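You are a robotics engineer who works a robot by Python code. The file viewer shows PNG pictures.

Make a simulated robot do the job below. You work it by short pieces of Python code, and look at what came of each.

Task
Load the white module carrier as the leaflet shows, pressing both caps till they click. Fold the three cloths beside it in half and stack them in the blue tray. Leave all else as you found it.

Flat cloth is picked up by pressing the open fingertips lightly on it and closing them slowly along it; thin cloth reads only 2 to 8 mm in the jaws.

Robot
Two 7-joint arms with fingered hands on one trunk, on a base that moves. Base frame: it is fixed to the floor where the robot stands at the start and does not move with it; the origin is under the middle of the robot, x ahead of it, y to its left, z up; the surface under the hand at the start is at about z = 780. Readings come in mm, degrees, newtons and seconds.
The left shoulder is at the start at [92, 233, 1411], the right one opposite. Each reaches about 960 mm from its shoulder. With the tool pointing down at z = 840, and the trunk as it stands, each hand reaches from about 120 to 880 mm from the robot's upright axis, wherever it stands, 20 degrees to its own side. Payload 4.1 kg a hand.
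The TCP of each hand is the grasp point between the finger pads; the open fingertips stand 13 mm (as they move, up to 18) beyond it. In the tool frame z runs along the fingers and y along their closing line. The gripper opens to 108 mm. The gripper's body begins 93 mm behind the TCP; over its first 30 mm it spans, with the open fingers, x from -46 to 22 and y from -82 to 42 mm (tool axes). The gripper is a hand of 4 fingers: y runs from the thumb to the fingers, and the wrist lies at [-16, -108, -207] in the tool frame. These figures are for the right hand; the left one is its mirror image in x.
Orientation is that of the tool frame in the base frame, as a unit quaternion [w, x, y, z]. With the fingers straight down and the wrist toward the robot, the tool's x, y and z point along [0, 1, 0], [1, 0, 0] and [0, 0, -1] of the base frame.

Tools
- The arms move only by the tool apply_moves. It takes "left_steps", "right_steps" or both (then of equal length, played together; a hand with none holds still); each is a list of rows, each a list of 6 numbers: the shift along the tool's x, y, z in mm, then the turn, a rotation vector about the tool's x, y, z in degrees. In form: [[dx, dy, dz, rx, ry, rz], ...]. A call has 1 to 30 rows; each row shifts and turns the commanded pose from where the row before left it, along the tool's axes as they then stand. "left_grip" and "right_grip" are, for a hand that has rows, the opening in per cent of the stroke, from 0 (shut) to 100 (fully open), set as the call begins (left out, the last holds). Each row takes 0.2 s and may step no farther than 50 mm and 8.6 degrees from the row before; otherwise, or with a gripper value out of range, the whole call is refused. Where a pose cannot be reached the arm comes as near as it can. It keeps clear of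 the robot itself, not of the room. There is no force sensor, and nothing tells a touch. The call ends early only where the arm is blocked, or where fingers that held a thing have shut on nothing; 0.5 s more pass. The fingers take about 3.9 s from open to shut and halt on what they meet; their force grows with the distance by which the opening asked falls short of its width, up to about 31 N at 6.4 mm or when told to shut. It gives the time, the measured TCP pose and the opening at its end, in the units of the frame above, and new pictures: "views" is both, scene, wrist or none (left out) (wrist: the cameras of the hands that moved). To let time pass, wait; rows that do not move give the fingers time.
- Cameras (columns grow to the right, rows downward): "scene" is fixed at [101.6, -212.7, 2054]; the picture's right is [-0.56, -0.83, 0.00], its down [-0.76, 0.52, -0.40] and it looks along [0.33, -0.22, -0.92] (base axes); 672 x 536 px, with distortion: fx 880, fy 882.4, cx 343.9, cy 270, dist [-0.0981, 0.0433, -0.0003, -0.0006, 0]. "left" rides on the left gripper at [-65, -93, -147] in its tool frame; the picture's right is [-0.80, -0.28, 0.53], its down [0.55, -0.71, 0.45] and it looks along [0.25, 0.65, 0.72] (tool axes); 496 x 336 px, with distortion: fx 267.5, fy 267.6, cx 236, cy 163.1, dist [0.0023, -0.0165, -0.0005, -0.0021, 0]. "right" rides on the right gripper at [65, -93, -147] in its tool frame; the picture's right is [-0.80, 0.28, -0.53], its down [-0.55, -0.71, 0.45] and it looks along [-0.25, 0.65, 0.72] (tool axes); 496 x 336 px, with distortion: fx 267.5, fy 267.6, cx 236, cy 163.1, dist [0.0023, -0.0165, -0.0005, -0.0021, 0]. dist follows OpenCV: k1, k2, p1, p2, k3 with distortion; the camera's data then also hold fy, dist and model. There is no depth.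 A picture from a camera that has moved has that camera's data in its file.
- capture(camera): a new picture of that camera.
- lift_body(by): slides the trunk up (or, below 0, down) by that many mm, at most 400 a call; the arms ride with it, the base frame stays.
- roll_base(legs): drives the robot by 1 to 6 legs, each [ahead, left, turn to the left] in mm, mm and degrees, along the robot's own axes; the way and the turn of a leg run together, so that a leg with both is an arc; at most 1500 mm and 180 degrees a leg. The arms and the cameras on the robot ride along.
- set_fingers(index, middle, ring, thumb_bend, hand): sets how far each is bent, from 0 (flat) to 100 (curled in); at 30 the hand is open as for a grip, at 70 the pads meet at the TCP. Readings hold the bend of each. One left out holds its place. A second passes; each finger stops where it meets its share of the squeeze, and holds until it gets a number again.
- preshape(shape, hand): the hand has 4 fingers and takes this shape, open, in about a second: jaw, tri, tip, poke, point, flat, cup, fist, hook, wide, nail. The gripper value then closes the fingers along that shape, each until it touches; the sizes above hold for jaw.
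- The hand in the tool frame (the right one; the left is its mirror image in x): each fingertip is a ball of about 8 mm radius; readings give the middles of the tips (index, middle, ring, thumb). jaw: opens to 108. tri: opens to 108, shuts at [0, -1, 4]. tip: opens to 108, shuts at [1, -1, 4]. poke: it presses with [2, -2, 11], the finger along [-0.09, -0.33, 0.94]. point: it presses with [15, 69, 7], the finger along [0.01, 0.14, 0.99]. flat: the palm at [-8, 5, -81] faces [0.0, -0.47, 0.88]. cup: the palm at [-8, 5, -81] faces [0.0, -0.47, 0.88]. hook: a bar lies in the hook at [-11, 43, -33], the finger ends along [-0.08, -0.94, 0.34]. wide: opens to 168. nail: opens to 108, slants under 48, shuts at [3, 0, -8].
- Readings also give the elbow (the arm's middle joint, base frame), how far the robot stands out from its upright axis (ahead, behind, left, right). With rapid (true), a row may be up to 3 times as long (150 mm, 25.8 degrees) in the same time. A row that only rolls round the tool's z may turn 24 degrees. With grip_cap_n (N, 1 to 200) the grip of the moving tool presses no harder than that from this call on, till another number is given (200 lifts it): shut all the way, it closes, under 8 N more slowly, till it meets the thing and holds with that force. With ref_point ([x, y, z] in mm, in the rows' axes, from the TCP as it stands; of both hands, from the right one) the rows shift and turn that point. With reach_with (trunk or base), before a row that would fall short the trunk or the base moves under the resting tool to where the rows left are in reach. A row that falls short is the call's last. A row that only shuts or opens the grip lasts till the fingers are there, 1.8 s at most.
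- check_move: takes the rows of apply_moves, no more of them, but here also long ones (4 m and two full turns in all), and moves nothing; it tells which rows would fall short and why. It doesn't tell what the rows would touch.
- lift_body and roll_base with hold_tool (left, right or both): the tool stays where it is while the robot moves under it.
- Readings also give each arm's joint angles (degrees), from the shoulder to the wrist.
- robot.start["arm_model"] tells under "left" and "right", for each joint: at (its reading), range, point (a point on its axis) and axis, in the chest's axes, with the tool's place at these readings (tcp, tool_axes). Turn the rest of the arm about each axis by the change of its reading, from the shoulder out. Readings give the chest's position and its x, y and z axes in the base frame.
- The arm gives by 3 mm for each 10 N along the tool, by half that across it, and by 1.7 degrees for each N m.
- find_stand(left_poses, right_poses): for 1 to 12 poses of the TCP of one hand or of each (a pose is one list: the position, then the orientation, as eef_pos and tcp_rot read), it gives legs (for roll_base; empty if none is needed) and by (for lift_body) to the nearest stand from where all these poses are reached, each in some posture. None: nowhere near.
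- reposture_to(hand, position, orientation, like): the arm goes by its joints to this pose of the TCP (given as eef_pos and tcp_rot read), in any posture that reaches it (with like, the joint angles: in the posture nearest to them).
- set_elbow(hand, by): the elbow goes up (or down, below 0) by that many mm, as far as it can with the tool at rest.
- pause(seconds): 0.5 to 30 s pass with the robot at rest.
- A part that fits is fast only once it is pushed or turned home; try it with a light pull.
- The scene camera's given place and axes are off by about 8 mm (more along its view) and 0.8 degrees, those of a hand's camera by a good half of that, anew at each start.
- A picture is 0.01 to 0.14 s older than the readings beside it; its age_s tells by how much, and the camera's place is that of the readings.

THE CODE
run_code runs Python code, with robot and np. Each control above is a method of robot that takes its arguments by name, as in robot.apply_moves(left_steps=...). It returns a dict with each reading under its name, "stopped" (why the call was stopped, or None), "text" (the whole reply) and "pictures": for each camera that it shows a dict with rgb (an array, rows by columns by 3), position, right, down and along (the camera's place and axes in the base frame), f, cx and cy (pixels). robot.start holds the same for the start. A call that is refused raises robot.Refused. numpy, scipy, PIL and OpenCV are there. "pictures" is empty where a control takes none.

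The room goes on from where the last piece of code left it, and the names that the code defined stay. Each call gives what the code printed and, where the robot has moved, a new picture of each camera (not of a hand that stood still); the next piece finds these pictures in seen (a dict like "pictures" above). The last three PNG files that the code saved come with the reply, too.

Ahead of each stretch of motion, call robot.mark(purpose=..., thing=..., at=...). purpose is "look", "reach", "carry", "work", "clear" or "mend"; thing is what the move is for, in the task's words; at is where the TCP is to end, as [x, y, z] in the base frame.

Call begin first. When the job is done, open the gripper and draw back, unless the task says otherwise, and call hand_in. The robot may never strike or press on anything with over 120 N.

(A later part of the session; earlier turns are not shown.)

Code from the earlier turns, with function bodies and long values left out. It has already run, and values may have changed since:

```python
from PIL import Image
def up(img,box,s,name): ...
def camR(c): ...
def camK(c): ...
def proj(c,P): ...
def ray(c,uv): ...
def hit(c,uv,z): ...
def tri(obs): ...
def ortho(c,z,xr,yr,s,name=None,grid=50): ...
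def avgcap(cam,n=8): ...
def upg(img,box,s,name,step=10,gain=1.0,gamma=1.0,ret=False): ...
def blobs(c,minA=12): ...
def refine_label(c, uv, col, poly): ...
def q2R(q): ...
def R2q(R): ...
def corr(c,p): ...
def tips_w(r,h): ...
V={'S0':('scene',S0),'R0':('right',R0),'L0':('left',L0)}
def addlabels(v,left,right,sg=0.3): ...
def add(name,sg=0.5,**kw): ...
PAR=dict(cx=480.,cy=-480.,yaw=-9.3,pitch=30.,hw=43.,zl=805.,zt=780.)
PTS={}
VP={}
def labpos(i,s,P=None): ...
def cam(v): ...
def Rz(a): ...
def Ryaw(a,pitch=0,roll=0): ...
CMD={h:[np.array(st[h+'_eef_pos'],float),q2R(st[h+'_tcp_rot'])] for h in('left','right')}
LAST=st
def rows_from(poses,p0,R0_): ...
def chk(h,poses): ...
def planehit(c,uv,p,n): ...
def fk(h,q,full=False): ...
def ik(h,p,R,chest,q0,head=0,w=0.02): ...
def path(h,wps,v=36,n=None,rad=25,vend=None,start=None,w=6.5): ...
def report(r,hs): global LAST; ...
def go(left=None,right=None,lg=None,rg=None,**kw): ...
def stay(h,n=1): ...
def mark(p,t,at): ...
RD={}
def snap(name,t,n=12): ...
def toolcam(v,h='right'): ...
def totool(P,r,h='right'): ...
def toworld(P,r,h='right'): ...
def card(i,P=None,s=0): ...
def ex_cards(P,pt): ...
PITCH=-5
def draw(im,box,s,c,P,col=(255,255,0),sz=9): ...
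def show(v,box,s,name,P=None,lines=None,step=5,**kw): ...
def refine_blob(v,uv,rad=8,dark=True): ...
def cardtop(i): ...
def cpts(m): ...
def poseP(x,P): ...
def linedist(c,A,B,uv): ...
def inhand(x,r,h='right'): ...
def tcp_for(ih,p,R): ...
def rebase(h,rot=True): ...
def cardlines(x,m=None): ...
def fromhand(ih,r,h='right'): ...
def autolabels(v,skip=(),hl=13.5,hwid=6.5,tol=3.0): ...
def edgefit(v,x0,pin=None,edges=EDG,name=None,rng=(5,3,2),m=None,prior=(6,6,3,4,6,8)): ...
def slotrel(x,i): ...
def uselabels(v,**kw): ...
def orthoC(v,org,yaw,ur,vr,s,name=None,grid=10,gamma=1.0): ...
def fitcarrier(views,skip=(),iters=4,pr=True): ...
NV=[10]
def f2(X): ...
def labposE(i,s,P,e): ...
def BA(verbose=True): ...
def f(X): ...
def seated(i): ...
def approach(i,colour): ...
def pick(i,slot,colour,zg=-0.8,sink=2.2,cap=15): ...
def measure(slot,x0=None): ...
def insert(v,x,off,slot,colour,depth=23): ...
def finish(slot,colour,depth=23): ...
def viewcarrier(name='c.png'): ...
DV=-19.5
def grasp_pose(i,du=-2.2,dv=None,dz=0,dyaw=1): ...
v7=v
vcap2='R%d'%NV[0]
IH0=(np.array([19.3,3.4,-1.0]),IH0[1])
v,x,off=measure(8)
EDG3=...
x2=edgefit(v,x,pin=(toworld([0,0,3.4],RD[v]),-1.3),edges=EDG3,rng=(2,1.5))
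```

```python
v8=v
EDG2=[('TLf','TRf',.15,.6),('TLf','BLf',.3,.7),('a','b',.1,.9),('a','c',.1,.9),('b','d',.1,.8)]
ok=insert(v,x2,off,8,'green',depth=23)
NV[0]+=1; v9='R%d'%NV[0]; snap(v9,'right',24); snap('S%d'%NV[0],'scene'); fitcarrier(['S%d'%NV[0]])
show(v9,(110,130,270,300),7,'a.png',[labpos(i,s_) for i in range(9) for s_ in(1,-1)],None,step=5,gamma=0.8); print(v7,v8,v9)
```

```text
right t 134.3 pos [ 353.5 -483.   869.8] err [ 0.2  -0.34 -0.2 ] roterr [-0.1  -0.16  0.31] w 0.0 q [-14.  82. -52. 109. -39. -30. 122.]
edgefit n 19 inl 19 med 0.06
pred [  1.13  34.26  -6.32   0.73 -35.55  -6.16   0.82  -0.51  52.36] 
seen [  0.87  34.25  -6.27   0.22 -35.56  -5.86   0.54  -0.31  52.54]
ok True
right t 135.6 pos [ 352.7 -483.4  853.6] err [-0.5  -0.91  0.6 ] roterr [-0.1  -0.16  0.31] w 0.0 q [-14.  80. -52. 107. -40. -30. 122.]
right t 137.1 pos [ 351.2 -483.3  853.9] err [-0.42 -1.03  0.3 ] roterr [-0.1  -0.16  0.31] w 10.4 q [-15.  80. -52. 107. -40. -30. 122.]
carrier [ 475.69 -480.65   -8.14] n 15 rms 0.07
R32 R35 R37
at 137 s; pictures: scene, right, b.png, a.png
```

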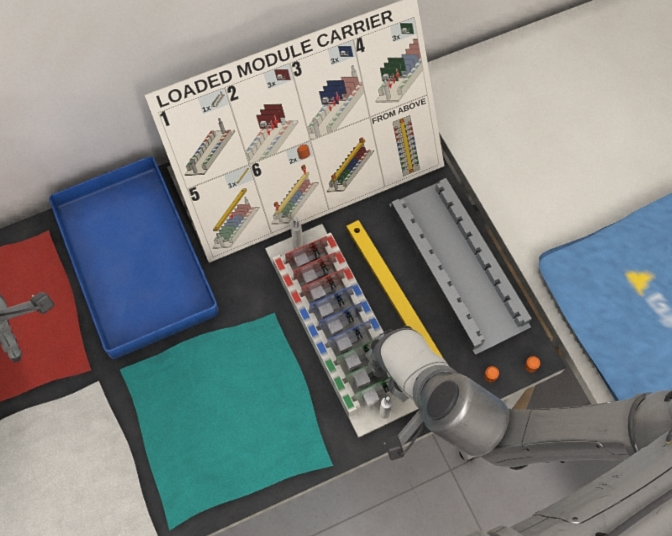

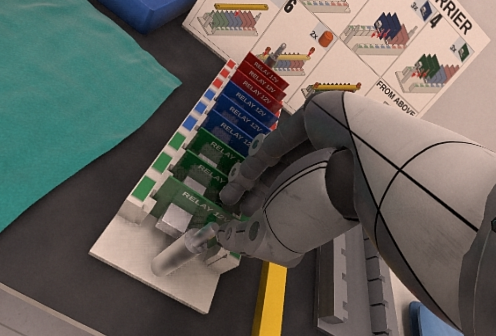

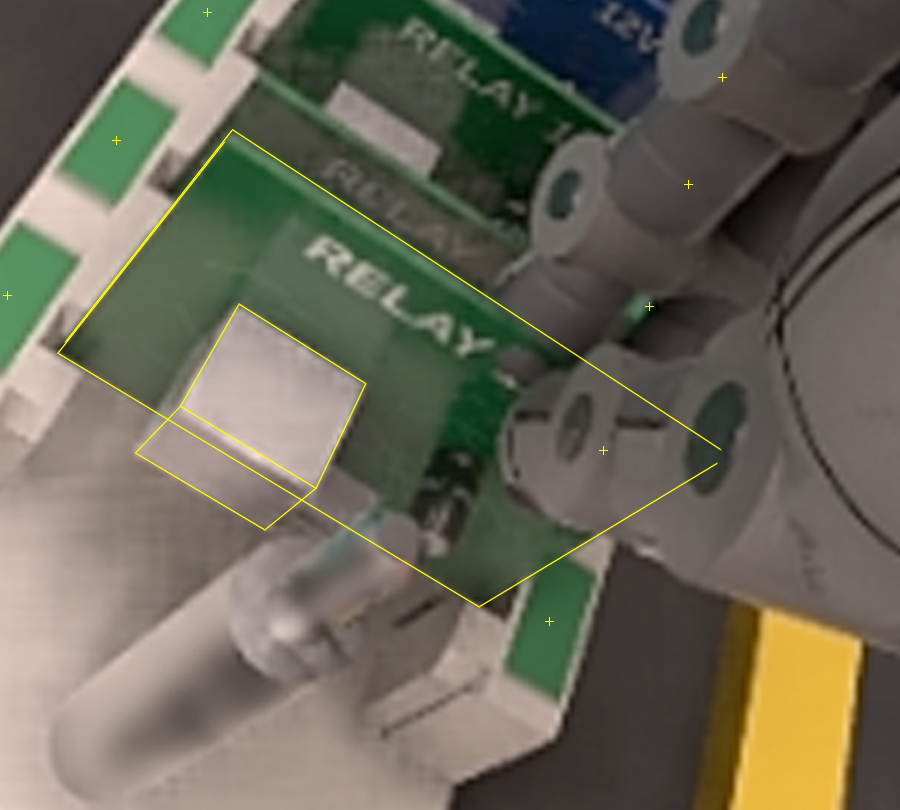

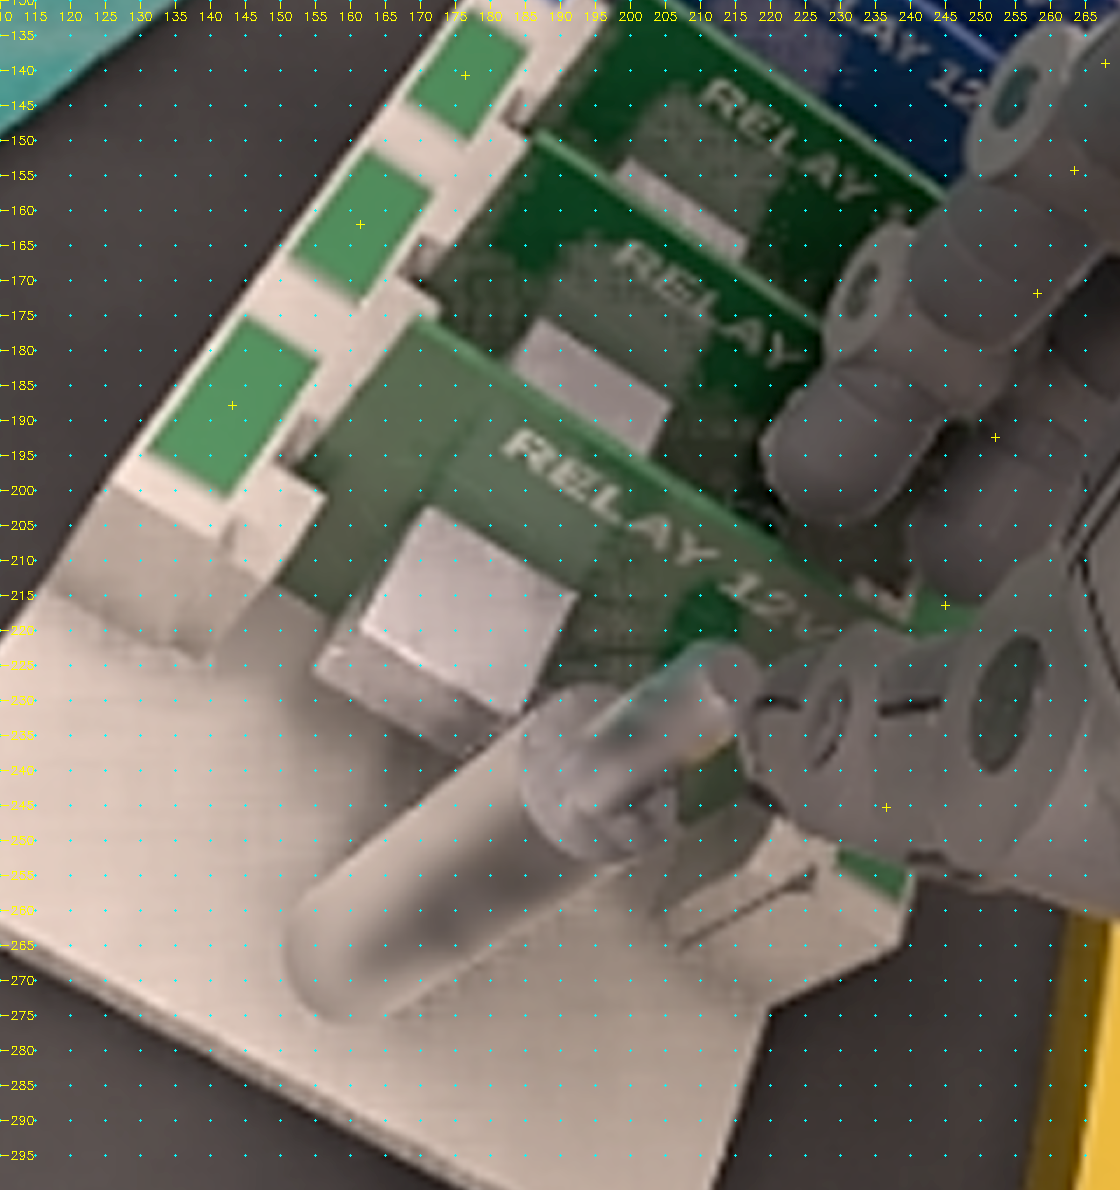

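```python
for nm,a_,b_ in (('pip',(253,152.3),(312.7,226.3)),('dip',(230.2,181.2),(306.5,241)),('thIP',(230.6,222.3),(321.3,256.7)),('thMCP',(253.8,225),(337.5,255))):
    p,e=tri([(cam('R13'),a_),(cam('S13'),b_)]); print(nm,totool(p,RD['R13']),e)
show('R25',(0,200,220,336),6,'a.png',None,None,step=5,gamma=0.9)
show('R32',(120,270,230,336),10,'b.png',None,None,step=5)
show('R34',(20,280,110,336),10,'c.png',None,None,step=5)
```

```text
pip [ 20.77  22.89 -37.56] [array([ 0.2, -0.1]), array([-0.1,  0.1])]
dip [ 19.26  12.56 -12.29] [array([-0.2,  0.1]), array([ 0. , -0.1])]
thIP [ 11.45 -17.84 -18.32] [array([ 0.1, -0.1]), array([-0. ,  0.1])]
thMCP [ 14.   -32.1  -51.75] [array([ 0.1, -0.1]), array([-0.,  0.])]
at 137 s; pictures: a.png, b.png, c.png
```

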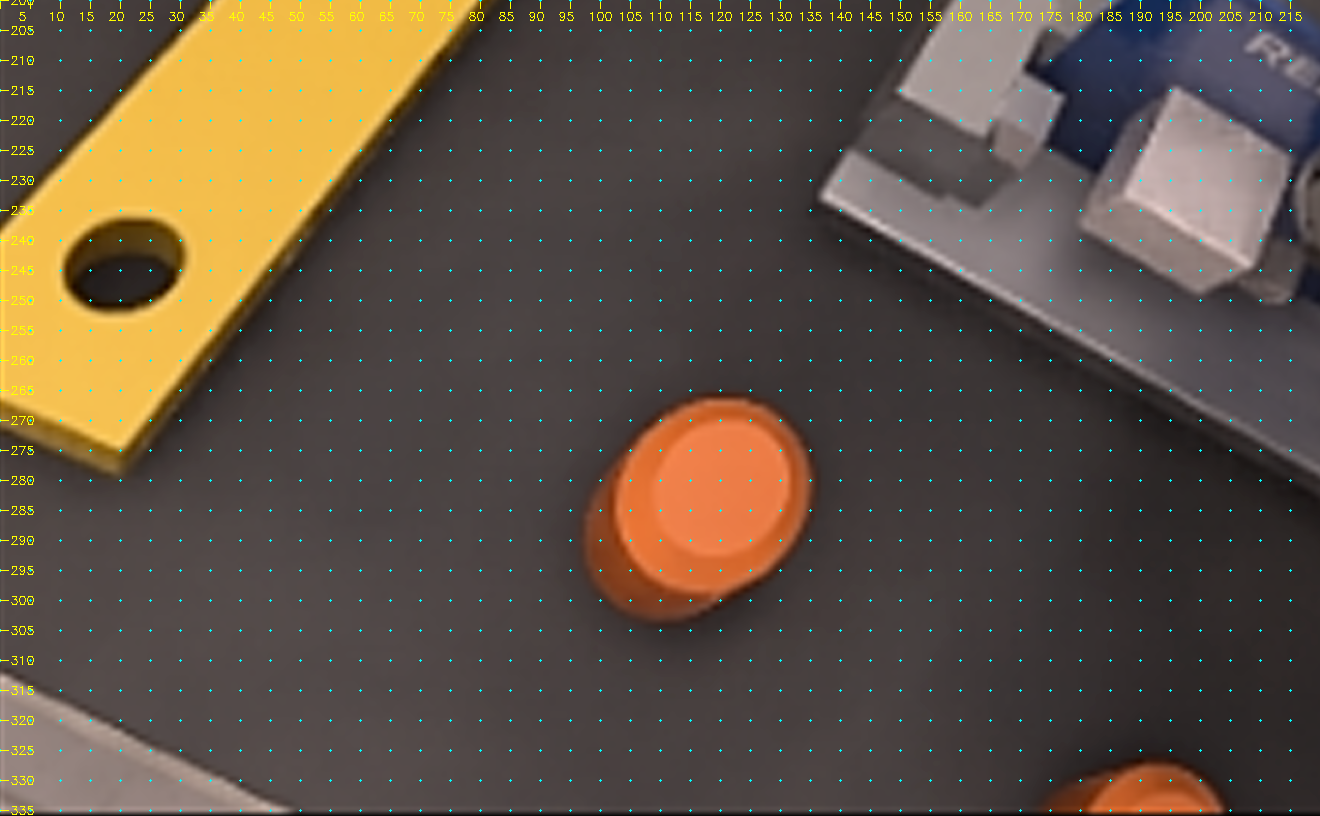

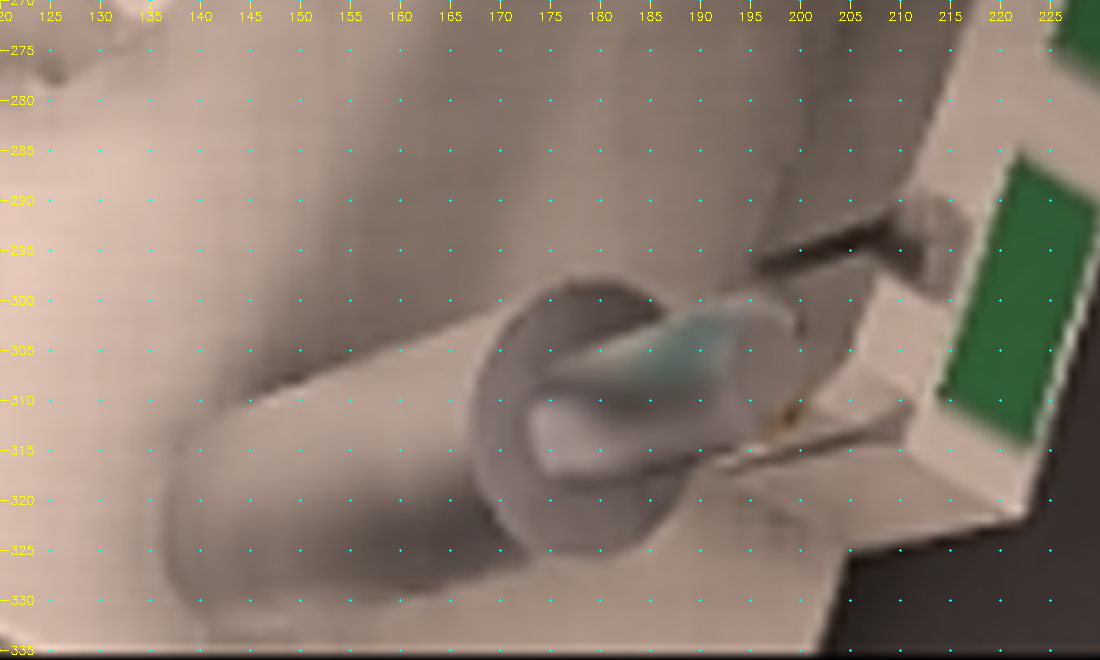

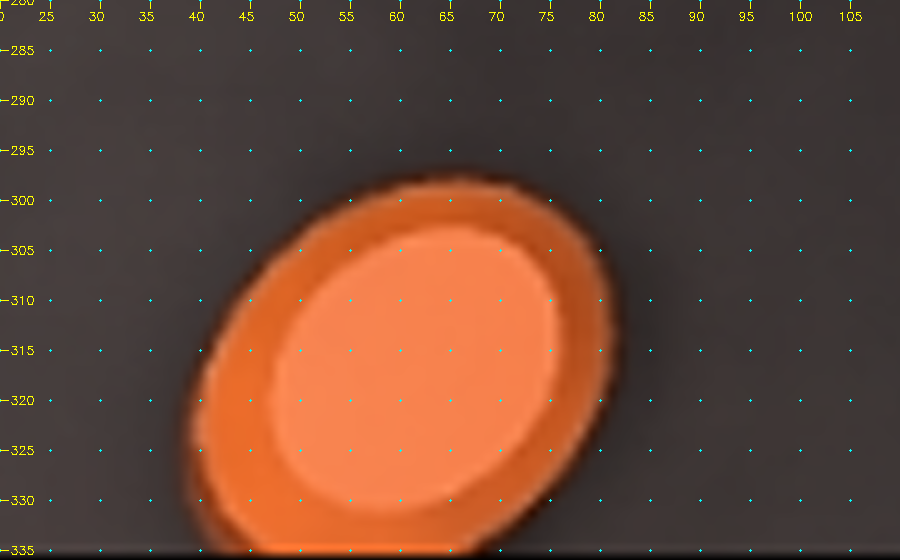

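```python
for v_ in ('R32','R35','R37'): uselabels(v_,skip=[(7,-1)])
add('holeN',R25=(20.6,244),S0=(456.6,393.5),sg=0.4)
print(refine_blob('R25',(21,244),14),refine_blob('S0',(456.6,393.5),5),refine_blob('S0',(356.5,230),5))
add('holeF',R25=refine_blob('R25',np.round(proj(cam('R25'),PTS['holeF'])),5),R34=refine_blob('R34',np.round(proj(cam('R34'),PTS['holeF'])),5),sg=0.4)
add('barNR',R25=(20.3,275.3),S0=(468,399),sg=0.6)
add('cap1',R25=(120,281),R34=(61.5,316.8),S0=(491.5,372.2),sg=0.4)
add('pinN1',R32=(196.6,306),R35=(190,245),R37=(213.3,227.3),S10=(387.2,397.8),sg=0.5)
add('shN1',R32=(178.6,312),R35=(174,255.5),R37=(195.8,240.3),S10=(386.2,402.3),sg=0.5)
BA()
Rc=Rz(PAR['yaw']); C0=labpos(4,0)
for n in ('pinN1','shN1'): print(n,PTS[n],(PTS[n]-C0)@Rc)
R00=Rz(PAR['yaw0']); C00=np.array([PAR['cx0'],PAR['cy0'],PAR['zl']])
for n in ('pinN','shN','pinF'): print(n,(PTS[n]-C00)@R00)
for n in ('holeN','holeF','barNR','barFL','barFR','cap1'): print(n,PTS[n])
d=PTS['holeF']-PTS['holeN']; print(np.linalg.norm(d),np.degrees(np.arctan2(d[1],d[0])))
a=orthoC('R25',PTS['holeN'],0,(-20,20),(-20,20),10,grid=5); b=orthoC('R25',PTS['cap1'],0,(-20,20),(-20,20),10,grid=5)
c_=orthoC('R32',PTS['pinN1'],0,(-20,20),(-20,20),10,grid=5); d_=orthoC('R32',PTS['shN1'],0,(-20,20),(-20,20),10,grid=5)
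e_=orthoC('R25',PTS['cap1']*[1,1,0]+[0,0,781.2],0,(-20,20),(-20,20),10,grid=5); f_=orthoC('R37',PTS['pinN1'],0,(-20,20),(-20,20),10,grid=5)
Image.fromarray(np.vstack([np.hstack([a,b,e_]),np.hstack([c_,d_,f_])])).save('a.png')
```

```text
[(5, 1, 0.51, -0.17), (6, 1, 0.52, -0.17), (7, 1, 0.47, -0.25), (8, 1, 0.32, -0.27), (8, -1, 0.35, -0.52)]
[(7, 1, 0.52, -0.13), (8, 1, 0.39, -0.17)]
[(6, 1, 0.68, -0.1), (7, 1, 0.59, -0.19), (8, 1, 0.41, -0.23)]
[ 20.6  244.13] [456.52 393.6 ] [356.54 229.96]
S0 0.31 ; R0 0.24 ; L0 0.26 ; R1 0.47 ; S1 0.36 ; R2 0.09 ; R3 0.18 ; R6 0.17 ; R7 0.07 ; R10 0.07 ; S10 0.11 ; R11 0.05 ; R12 0.06 ; R13 0.23 ; R25 0.11 ; R32 0.12 ; R34 0.08 ; R35 0.24 ; R37 0.28 ; 
{'scene': array([ 9.78, -2.97, -2.3 , -0.11, -0.4 ,  0.24]), 'right': array([-1.01, -0.32, -6.69,  0.29,  0.01, -0.33]), 'left': array([-0.29,  0.41, -0.33,  0.12, -0.01, -0.02])}
sd [3.58 3.19 1.46 0.14 0.15 0.07 0.72 0.72 1.11 0.1  0.11 0.08 1.51 1.53 1.91 0.22 0.23 0.2 ]
{'cx': (475.46, 0.98), 'cy': (-480.6, 0.65), 'yaw': (-8.14, 0.07), 'pitch': (29.99, 0.02), 'hw': (44.01, 0.06), 'zl': (816.96, 0.86), 'zt': (781.28, 1.6), 'rx': (453.53, 1.03), 'ry': (-693.12, 0.77), 'ryaw': (-7.81, 0.17), 'zc': (849.72, 1.04), 'cw': (69.7, 0.31), 'cx0': (474.18, 0.98), 'cy0': (-481.28, 0.66), 'yaw0': (-9.94, 0.08)}
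pinN1 [ 324.69 -459.59  871.68] [-152.22   -0.55   54.72]
shN1 [ 323.72 -458.81  850.  ] [-153.3     0.09   33.04]
pinN [-152.91   -0.03   55.46]
shN [-152.92    0.12   31.38]
pinF [153.07   0.23  55.17]
holeN [ 287.07 -564.4   791.41]
holeF [ 592.07 -592.95  791.47]
barNR [ 271.3  -573.83  790.32]
barFL [ 608.56 -583.36  791.55]
barFR [ 605.73 -605.54  792.73]
cap1 [ 283.85 -627.31  795.2 ]
306.3329950501319 -5.346802833916879
at 137 s; pictures: a.png
```

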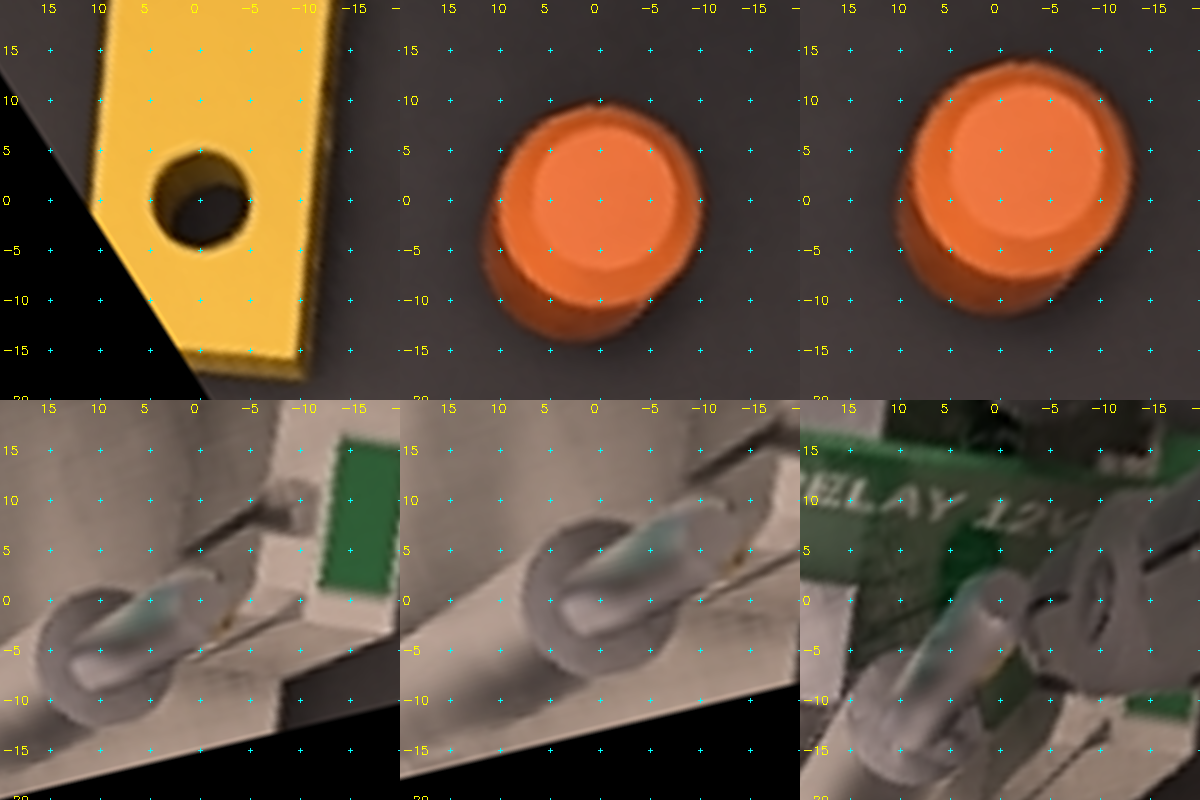

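```python
bd=PTS['holeF']-PTS['holeN']; byaw=np.degrees(np.arctan2(bd[1],bd[0])); BC=(PTS['holeF']+PTS['holeN'])/2; Rb=Rz(byaw)
tc=toolcam('R37')
for du in (0,-8,-14):
  for pit in (0,-3,-6):
    Rg=Ryaw(byaw+90,pit); g=BC+Rb@[du,0,1]
    print(du,pit,proj(tc,(np.array([PTS['holeN'],PTS['holeF']])-g)@Rg).ravel())
Rg=Ryaw(byaw+90,-3); g=BC+Rb@[-13,0,1]
p,R=CMD['right']
print(chk('right',[(p+[0,0,40],R),(g+[0,0,90],Rg),(g,Rg),(g+[0,0,95],Rg),(C0+Rc@[-13,0,70],Ryaw(PAR['yaw']+90,-3)),(C0+Rc@[-13,0,44],Ryaw(PAR['yaw']+90,-3))]))
q=np.array(LAST['right_joint angles'])
for a in (0,20,40,60,85):
    q,e,pts=ik('right',g+[0,0,50],Ryaw(a,-3),np.array(LAST['chest position']),q); print(a,q.round(),e.round(1),pts[3].round(),pts[5].round())
Image.fromarray(V['R37'][1]['rgb']).resize((992,672)).save('a.png')
```

```text
0 0 [ 21.72  82.56 379.02 303.96]
0 -3 [ 21.65  82.61 379.02 304.02]
0 -6 [ 21.57  82.65 379.03 304.08]
-8 0 [ 35.3   91.05 385.01 307.64]
-8 -3 [ 35.23  91.1  385.01 307.7 ]
-8 -6 [ 35.16  91.15 385.02 307.76]
-14 0 [ 45.33  97.32 389.41 310.34]
-14 -3 [ 45.26  97.36 389.42 310.41]
-14 -6 [ 45.2   97.41 389.43 310.47]
every row is in reach
right fingertips at the last pose, as now bent (base frame): [[455.0, -465.0, 857.0], [473.0, -467.0, 858.0], [487.0, -494.0, 921.0], [460.0, -495.0, 857.0]]
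0 [ -8.  75. -44.  83. -38.  -2. 115.] 0.0 [  60. -603. 1267.] [ 308. -594. 1044.]
20 [ -9.  70. -34.  75. -37.  19.  94.] 0.0 [  54. -593. 1241.] [ 320. -633. 1044.]
40 [ -3.  68. -35.  65. -38.  39.  78.] 0.0 [  80. -588. 1230.] [ 346. -666. 1044.]
60 [  5.  66. -40.  54. -41.  57.  64.] 0.0 [ 120. -581. 1222.] [ 381. -689. 1044.]
85 [ 17.  63. -48.  40. -48.  76.  46.] 0.0 [ 179. -564. 1215.] [ 432. -697. 1044.]
at 137 s; pictures: scene, a.png
```

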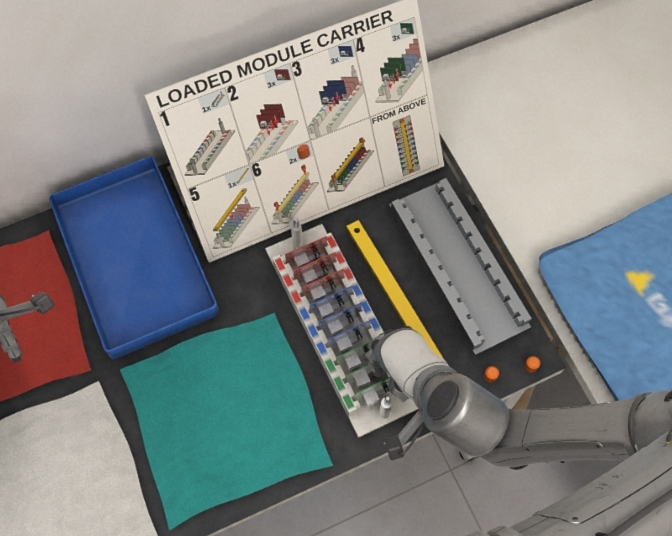

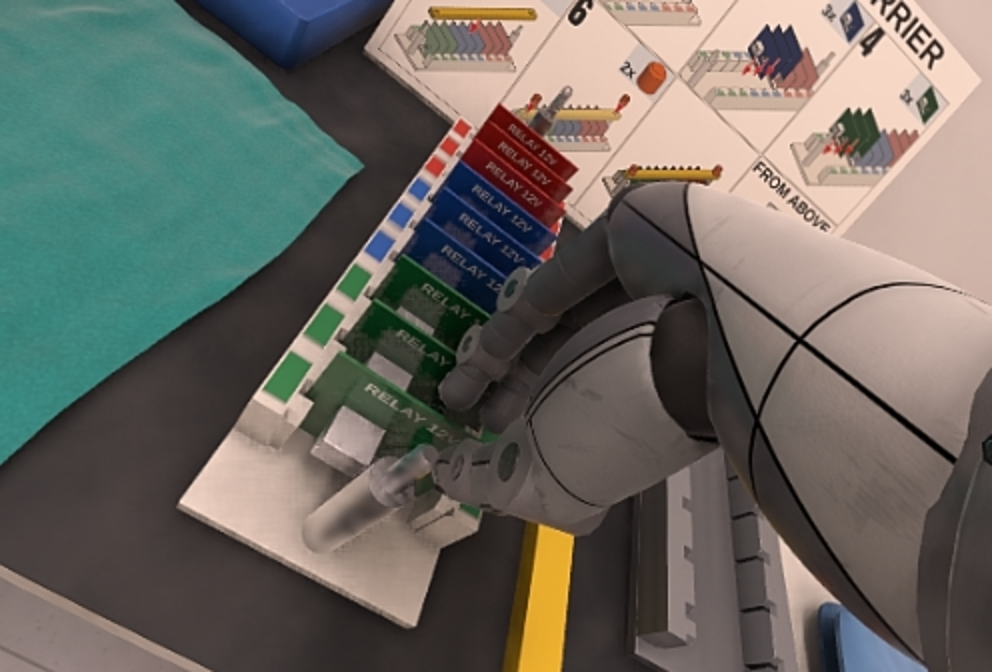

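```python
mark('reach','yellow bar',g)
rebase('right'); p,R=CMD['right']
Rg=Ryaw(byaw+90,-3); g=BC+Rb@[-12,-2,0]; g[2]=793
r=go(right=path('right',[(p+[0,-3,38],R),(g+[0,-4,92],Rg),(g+[0,0,18],Rg)],v=28,rad=16,w=7.5),rg=32)
print(r['right_fingertips'],r['chest position'])
snap('R40','right',20); snap('S40','scene'); NV[0]=40
show('R40',(0,0,496,336),2.6,'a.png',np.r_[[PTS['holeF'],PTS['holeN']],tips_w(r,'right')],[[PTS['barFL'],PTS['barFL']-bd*1.1],[PTS['barFR'],PTS['barNR']]],step=0)
```

```text
right t 142.0 pos [ 428.  -579.5  810.2] err [ 0.56  0.05 -0.8 ] roterr [ 0.02  0.03 -0.19] w 35.9 q [ 16.  56. -32.  32. -64.  81.  45.]
[[9.4, 25.2, 4.0], [-10.0, 25.0, 3.3], [-27.6, -7.1, -60.0], [-2.1, -25.7, 3.1]] [5.4, -3.6, 1388.1]
at 142 s; pictures: scene, right, a.png
```

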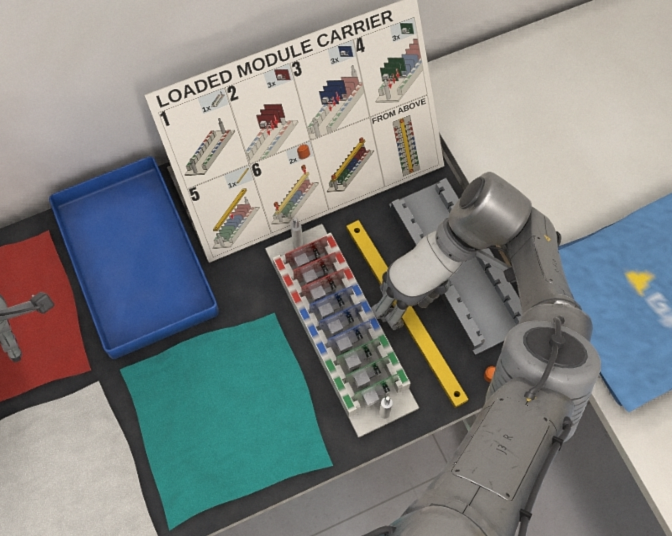

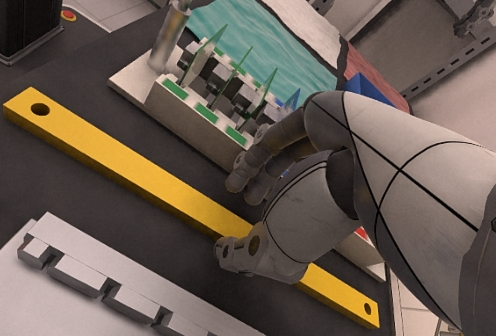

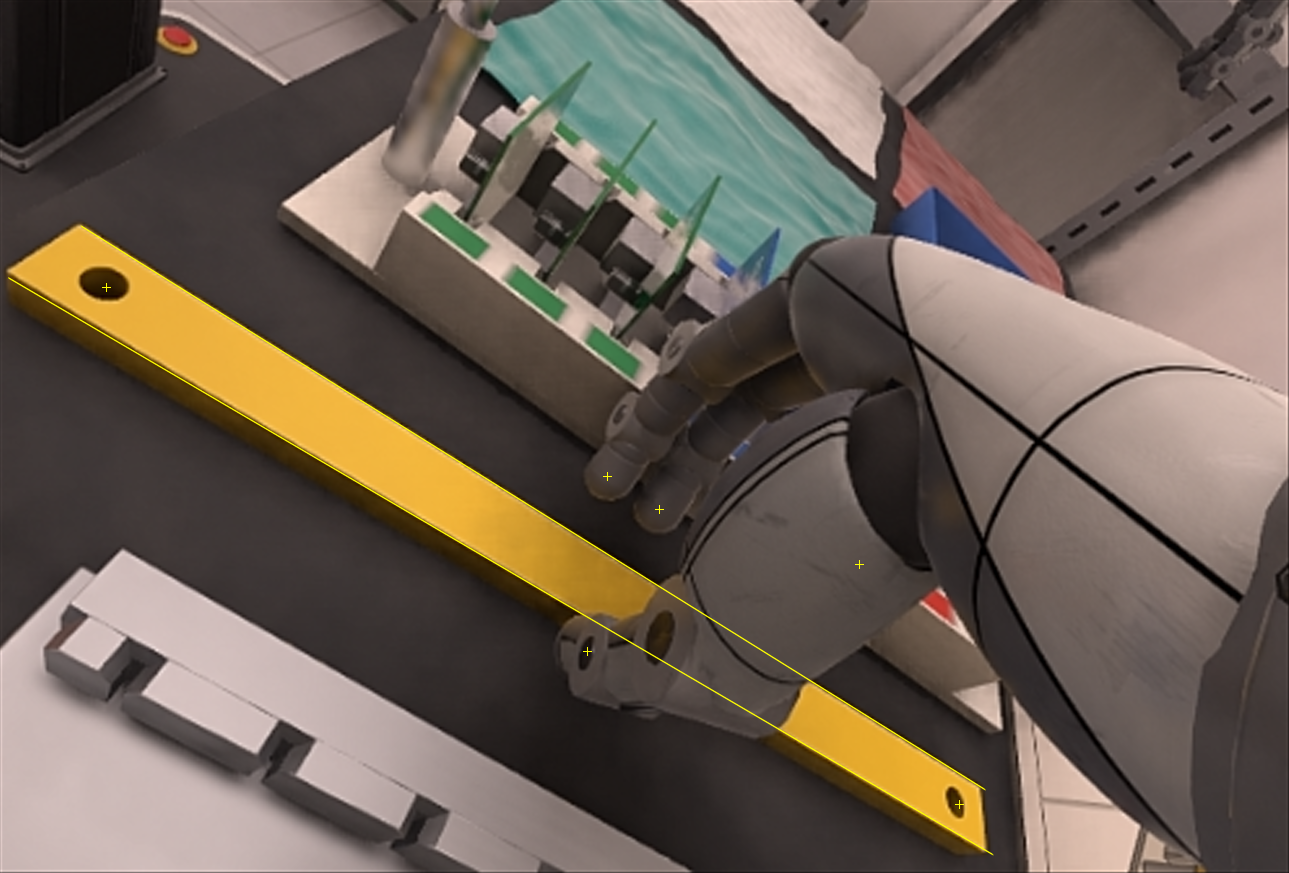

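```python
uN=refine_blob('R40',(40,109),13); uF=refine_blob('R40',(367.5,308.5),6); print(uN,uF)
add('holeN',R40=uN,sg=0.4); add('holeF',R40=uF,sg=0.4)
print([o[:8] for o in autolabels('R40')])
uselabels('R40')
show('R40',(0,40,260,200),5,'a.png',[labpos(i,-1) for i in range(9)],None,step=10)
show('R40',(330,260,410,336),10,'b.png',None,None,step=5)
BA()
bd=PTS['holeF']-PTS['holeN']; byaw=np.degrees(np.arctan2(bd[1],bd[0])); BC=(PTS['holeF']+PTS['holeN'])/2; Rb=Rz(byaw); print(PTS['holeF'],PTS['holeN'],BC,byaw,np.linalg.norm(bd),VP['R40'])
```

```text
[ 39.91 108.99] [367.2  308.36]
[(1, -1, np.float64(0.61), np.float64(-1.2), 137, np.float64(4.08), np.float64(2.98), np.False_), (5, 1, np.float64(-3.98), np.float64(1.29), 142, np.float64(3.93), np.float64(3.51), np.False_), (6, 1, np.float64(-1.87), np.float64(1.78), 166, np.float64(6.53), np.float64(3.5), np.False_), (6, -1, np.float64(-1.23), np.float64(-0.15), 172, np.float64(5.29), np.float64(2.7), np.False_), (7, 1, np.float64(-0.8), np.float64(1.06), 211, np.float64(5.21), np.float64(3.51), np.False_), (7, -1, np.float64(-1.06), np.float64(-0.06), 174, np.float64(5.36), np.float64(2.69), np.True_), (8, 1, np.float64(0.87), np.float64(1.45), 164, np.float64(6.12), np.float64(3.6), np.False_), (8, -1, np.float64(-1.04), np.float64(0.01), 181, np.float64(5.57), np.float64(2.71), np.True_)]
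[(7, -1, -1.06, -0.06), (8, -1, -1.04, 0.01)]
S0 0.33 [('k5', [-0.4, -2.4])]; R0 0.22 ; L0 0.31 ; R1 0.35 ; S1 0.36 ; R2 0.09 ; R3 0.18 ; R6 0.17 ; R7 0.07 ; R10 0.07 ; S10 0.11 ; R11 0.05 ; R12 0.06 ; R13 0.23 ; R25 0.11 ; R32 0.12 ; R34 0.09 ; R35 0.24 ; R37 0.28 ; R40 0.07 ; 
{'scene': array([ 9.81, -3.  , -2.84, -0.09, -0.42,  0.25]), 'right': array([-0.93, -0.05, -7.25,  0.32, -0.  , -0.3 ]), 'left': array([-0.23,  0.53, -0.86,  0.15, -0.03, -0.04])}
sd [3.51 3.11 1.27 0.13 0.15 0.07 0.58 0.55 0.65 0.09 0.1  0.07 1.5  1.52 1.81 0.22 0.23 0.2 ]
{'cx': (474.78, 0.41), 'cy': (-480.73, 0.35), 'yaw': (-8.13, 0.07), 'pitch': (29.99, 0.02), 'hw': (44.03, 0.06), 'zl': (817.1, 0.77), 'zt': (781.31, 1.59), 'rx': (452.87, 0.54), 'ry': (-693.28, 0.51), 'ryaw': (-7.81, 0.16), 'zc': (849.93, 0.98), 'cw': (69.74, 0.3), 'cx0': (473.5, 0.42), 'cy0': (-481.4, 0.36), 'yaw0': (-9.93, 0.08)}
[ 591.41 -593.1   791.53] [ 286.46 -564.47  791.6 ] [ 438.93 -578.79  791.56] -5.363705680956997 306.29853932307316 [ 0.19 -0.02 -0.11 -0.   -0.03  0.02]
at 142 s; pictures: a.png, b.png
```

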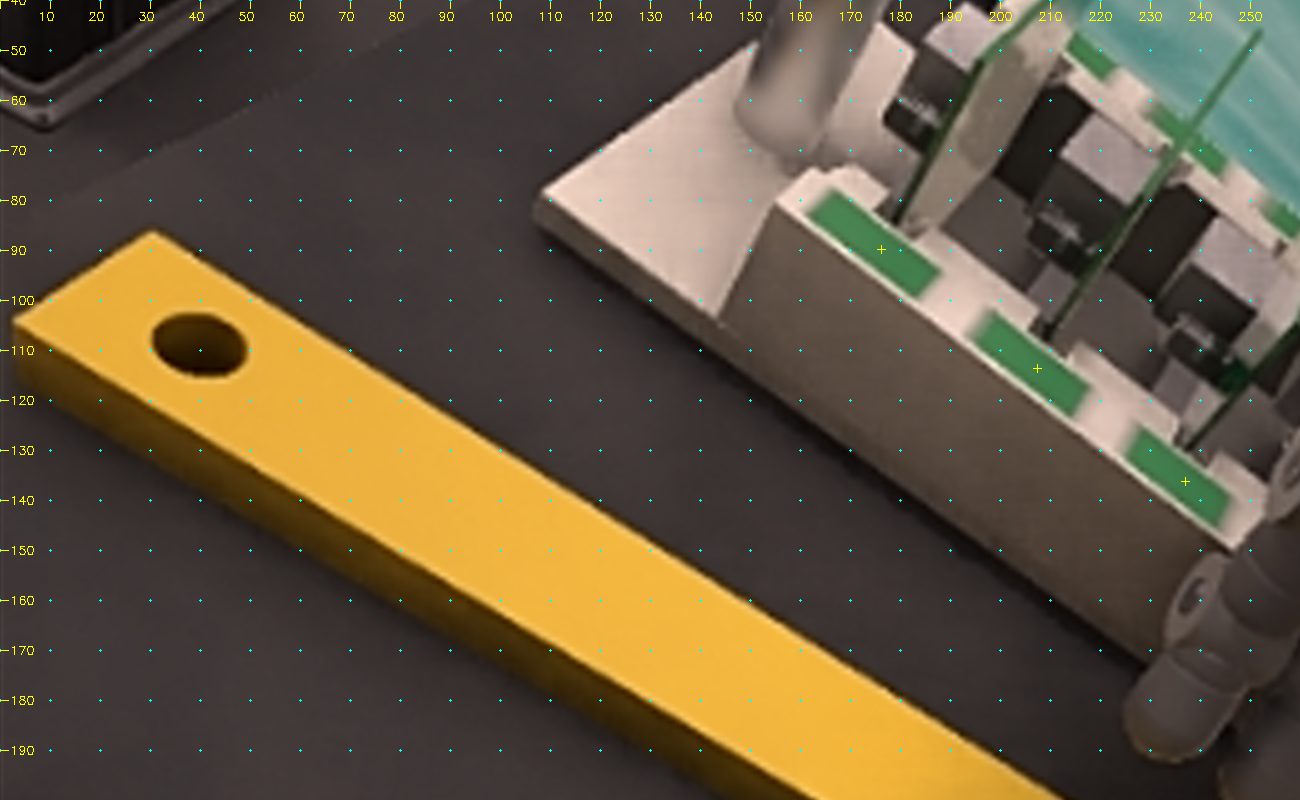

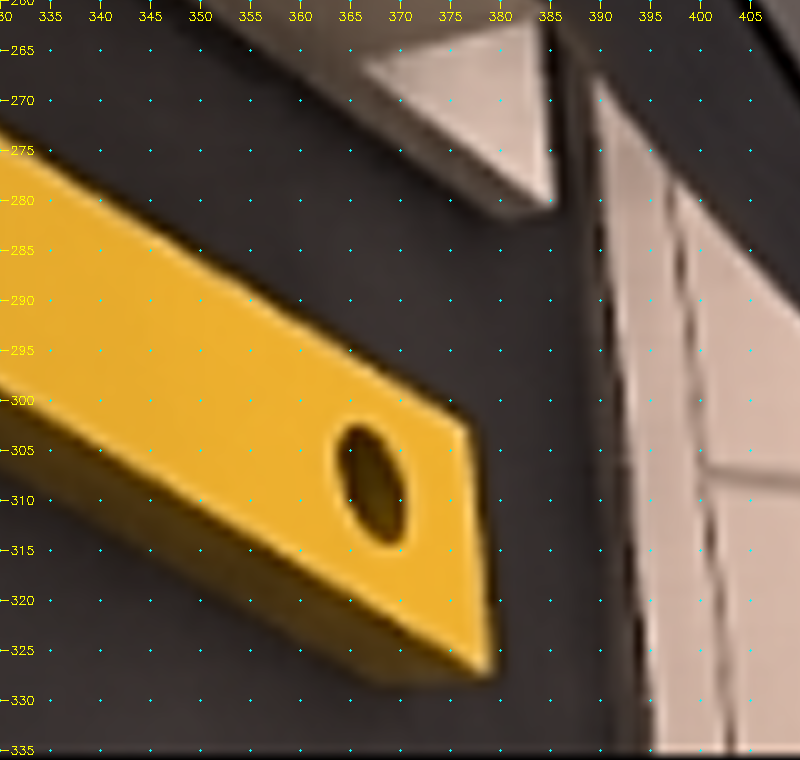

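```python
pp=(planehit(cam('R40'),[(379.3,327.7),(367.5,328.7),(2.5,103.8),(3,116)],BC+Rb@[0,-11,0],Rb[:,1])-BC)@Rb; print(pp)
T=pp[0,2]-pp[1,2]; print('thickness',T)
rebase('right')
Rg=Ryaw(byaw+90,-3); g=BC+Rb@[-12,-0.8,0]; g[2]=BC[2]-10+11.6
r=go(right=path('right',[(g,Rg)],n=5))
print(r['right_fingertips'])
```

```text
[[ 168.63  -11.     -0.15]
 [ 168.84  -11.    -12.6 ]
 [-167.51  -11.      0.99]
 [-167.82  -11.    -11.23]]
thickness 12.44476761066653
right t 143.3 pos [ 426.4 -579.1  794.5] err [-0.51 -0.64  1.34] roterr [-0.21 -0.07 -0.21] w 35.7 q [ 17.  53. -33.  27. -64.  81.  42.]
[[9.4, 25.2, 4.0], [-10.5, 24.2, 4.2], [-27.6, -7.1, -60.0], [-2.1, -25.7, 3.1]]
at 143 s; pictures: scene, right
```

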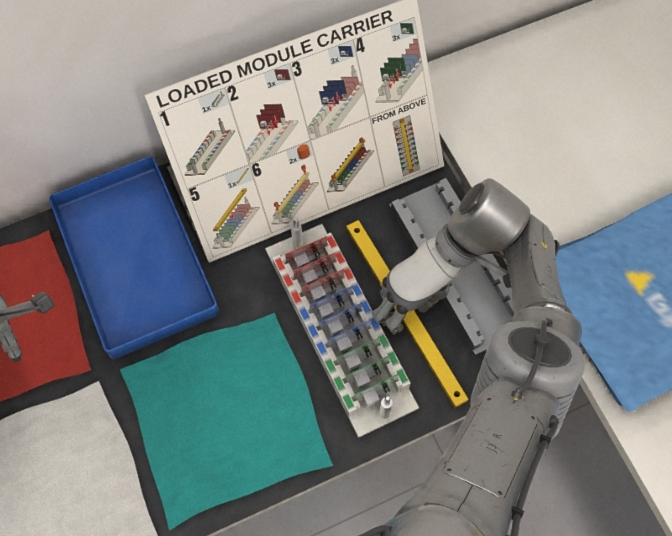

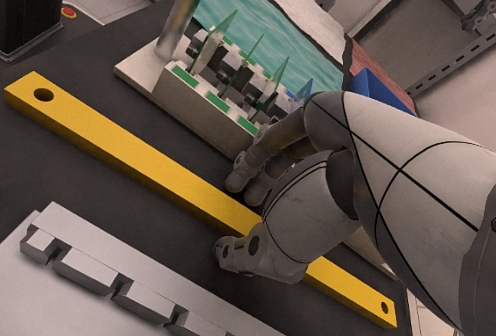

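```python
g2=g+Rb@[0,0.5,0]+[0,0,-2.6]
r=go(right=[(g+(g2-g)*0.4,Rg),(g+(g2-g)*0.8,Rg),(g2,Rg),(g2,Rg),(g2,Rg),(g2,Rg)],rg=0,grip_cap_n=24)
print(r['right_fingertips'],r['right_bend'])
snap('R41','right',16); snap('S41','scene'); fitcarrier(['S41'])
show('R41',(0,0,496,336),2.6,'a.png',np.r_[[PTS['holeF'],PTS['holeN']],tips_w(r,'right')],None,step=0)
```

```text
right t 145.0 pos [ 426.8 -580.9  794.5] err [-0.16 -2.94  3.94] roterr [ 0.59 -0.11 -0.09] w 21.7 q [ 17.  53. -33.  27. -64.  81.  42.]
[[8.6, 19.0, 3.9], [-9.8, 19.9, 3.5], [-27.6, -7.1, -60.0], [-0.6, -21.5, 4.1]] [62.0, 61.0, 95.0, 63.0]
carrier [ 474.83 -480.72   -8.12] n 18 rms 0.07
at 145 s; pictures: scene, right, a.png
```

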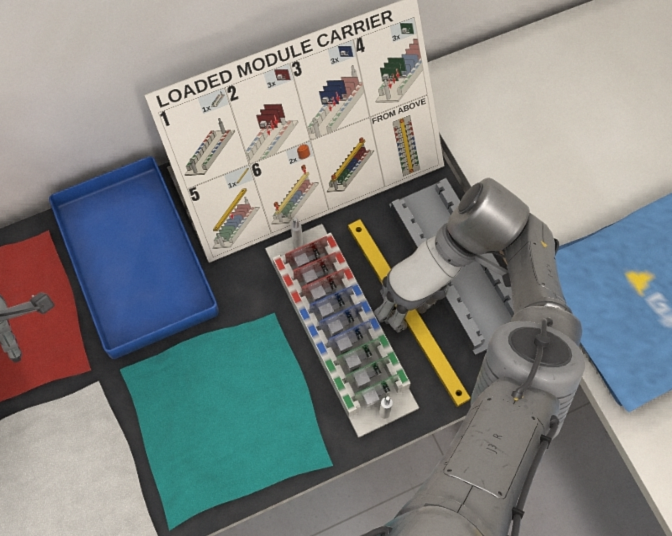

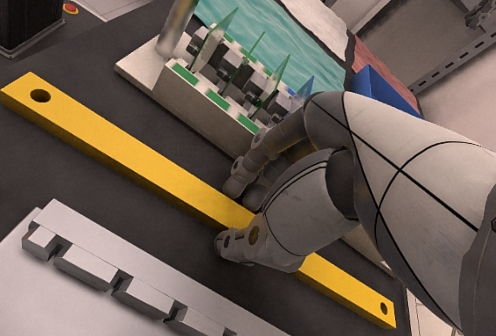

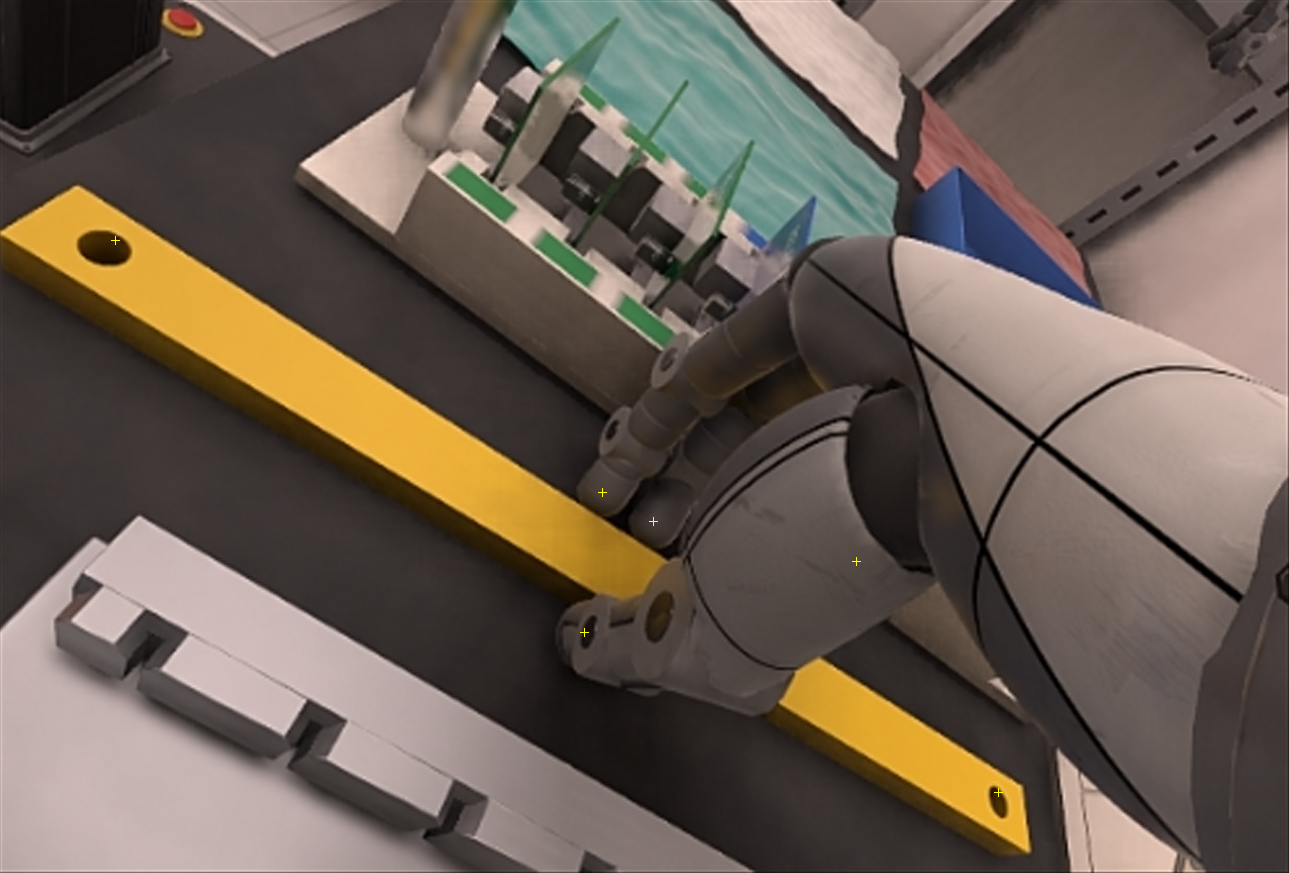

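```python
mark('carry','yellow bar',C0+[-12,0,50])
g3=g2+Rb@[0,-2,0]+[0,0,3.4]
r=go(right=[((g2+g3)/2,Rg),(g3,Rg),(g3,Rg),(g3+[0,0,2],Rg),(g3+[0,0,7],Rg),(g3+[0,0,15],Rg),(g3+[0,0,22],Rg),(g3+[0,0,25],Rg)])
print(r['right_fingertips'],r['right_bend'])
snap('R42','right',16); snap('S42','scene')
show('R42',(0,0,496,336),2.6,'a.png',np.r_[tips_w(r,'right')],None,step=0)
```

```text
right t 147.4 pos [ 426.3 -580.   820.2] err [-0.47 -0.05  1.24] roterr [ 0.02  0.03 -0.2 ] w 16.7 q [ 14.  57. -32.  35. -64.  80.  46.]
[[9.9, 19.0, 4.2], [-10.0, 18.7, 3.6], [-27.1, -4.7, -70.9], [0.1, -13.8, 2.9]] [61.0, 62.0, 100.0, 67.0]
at 147 s; pictures: scene, right, a.png
```

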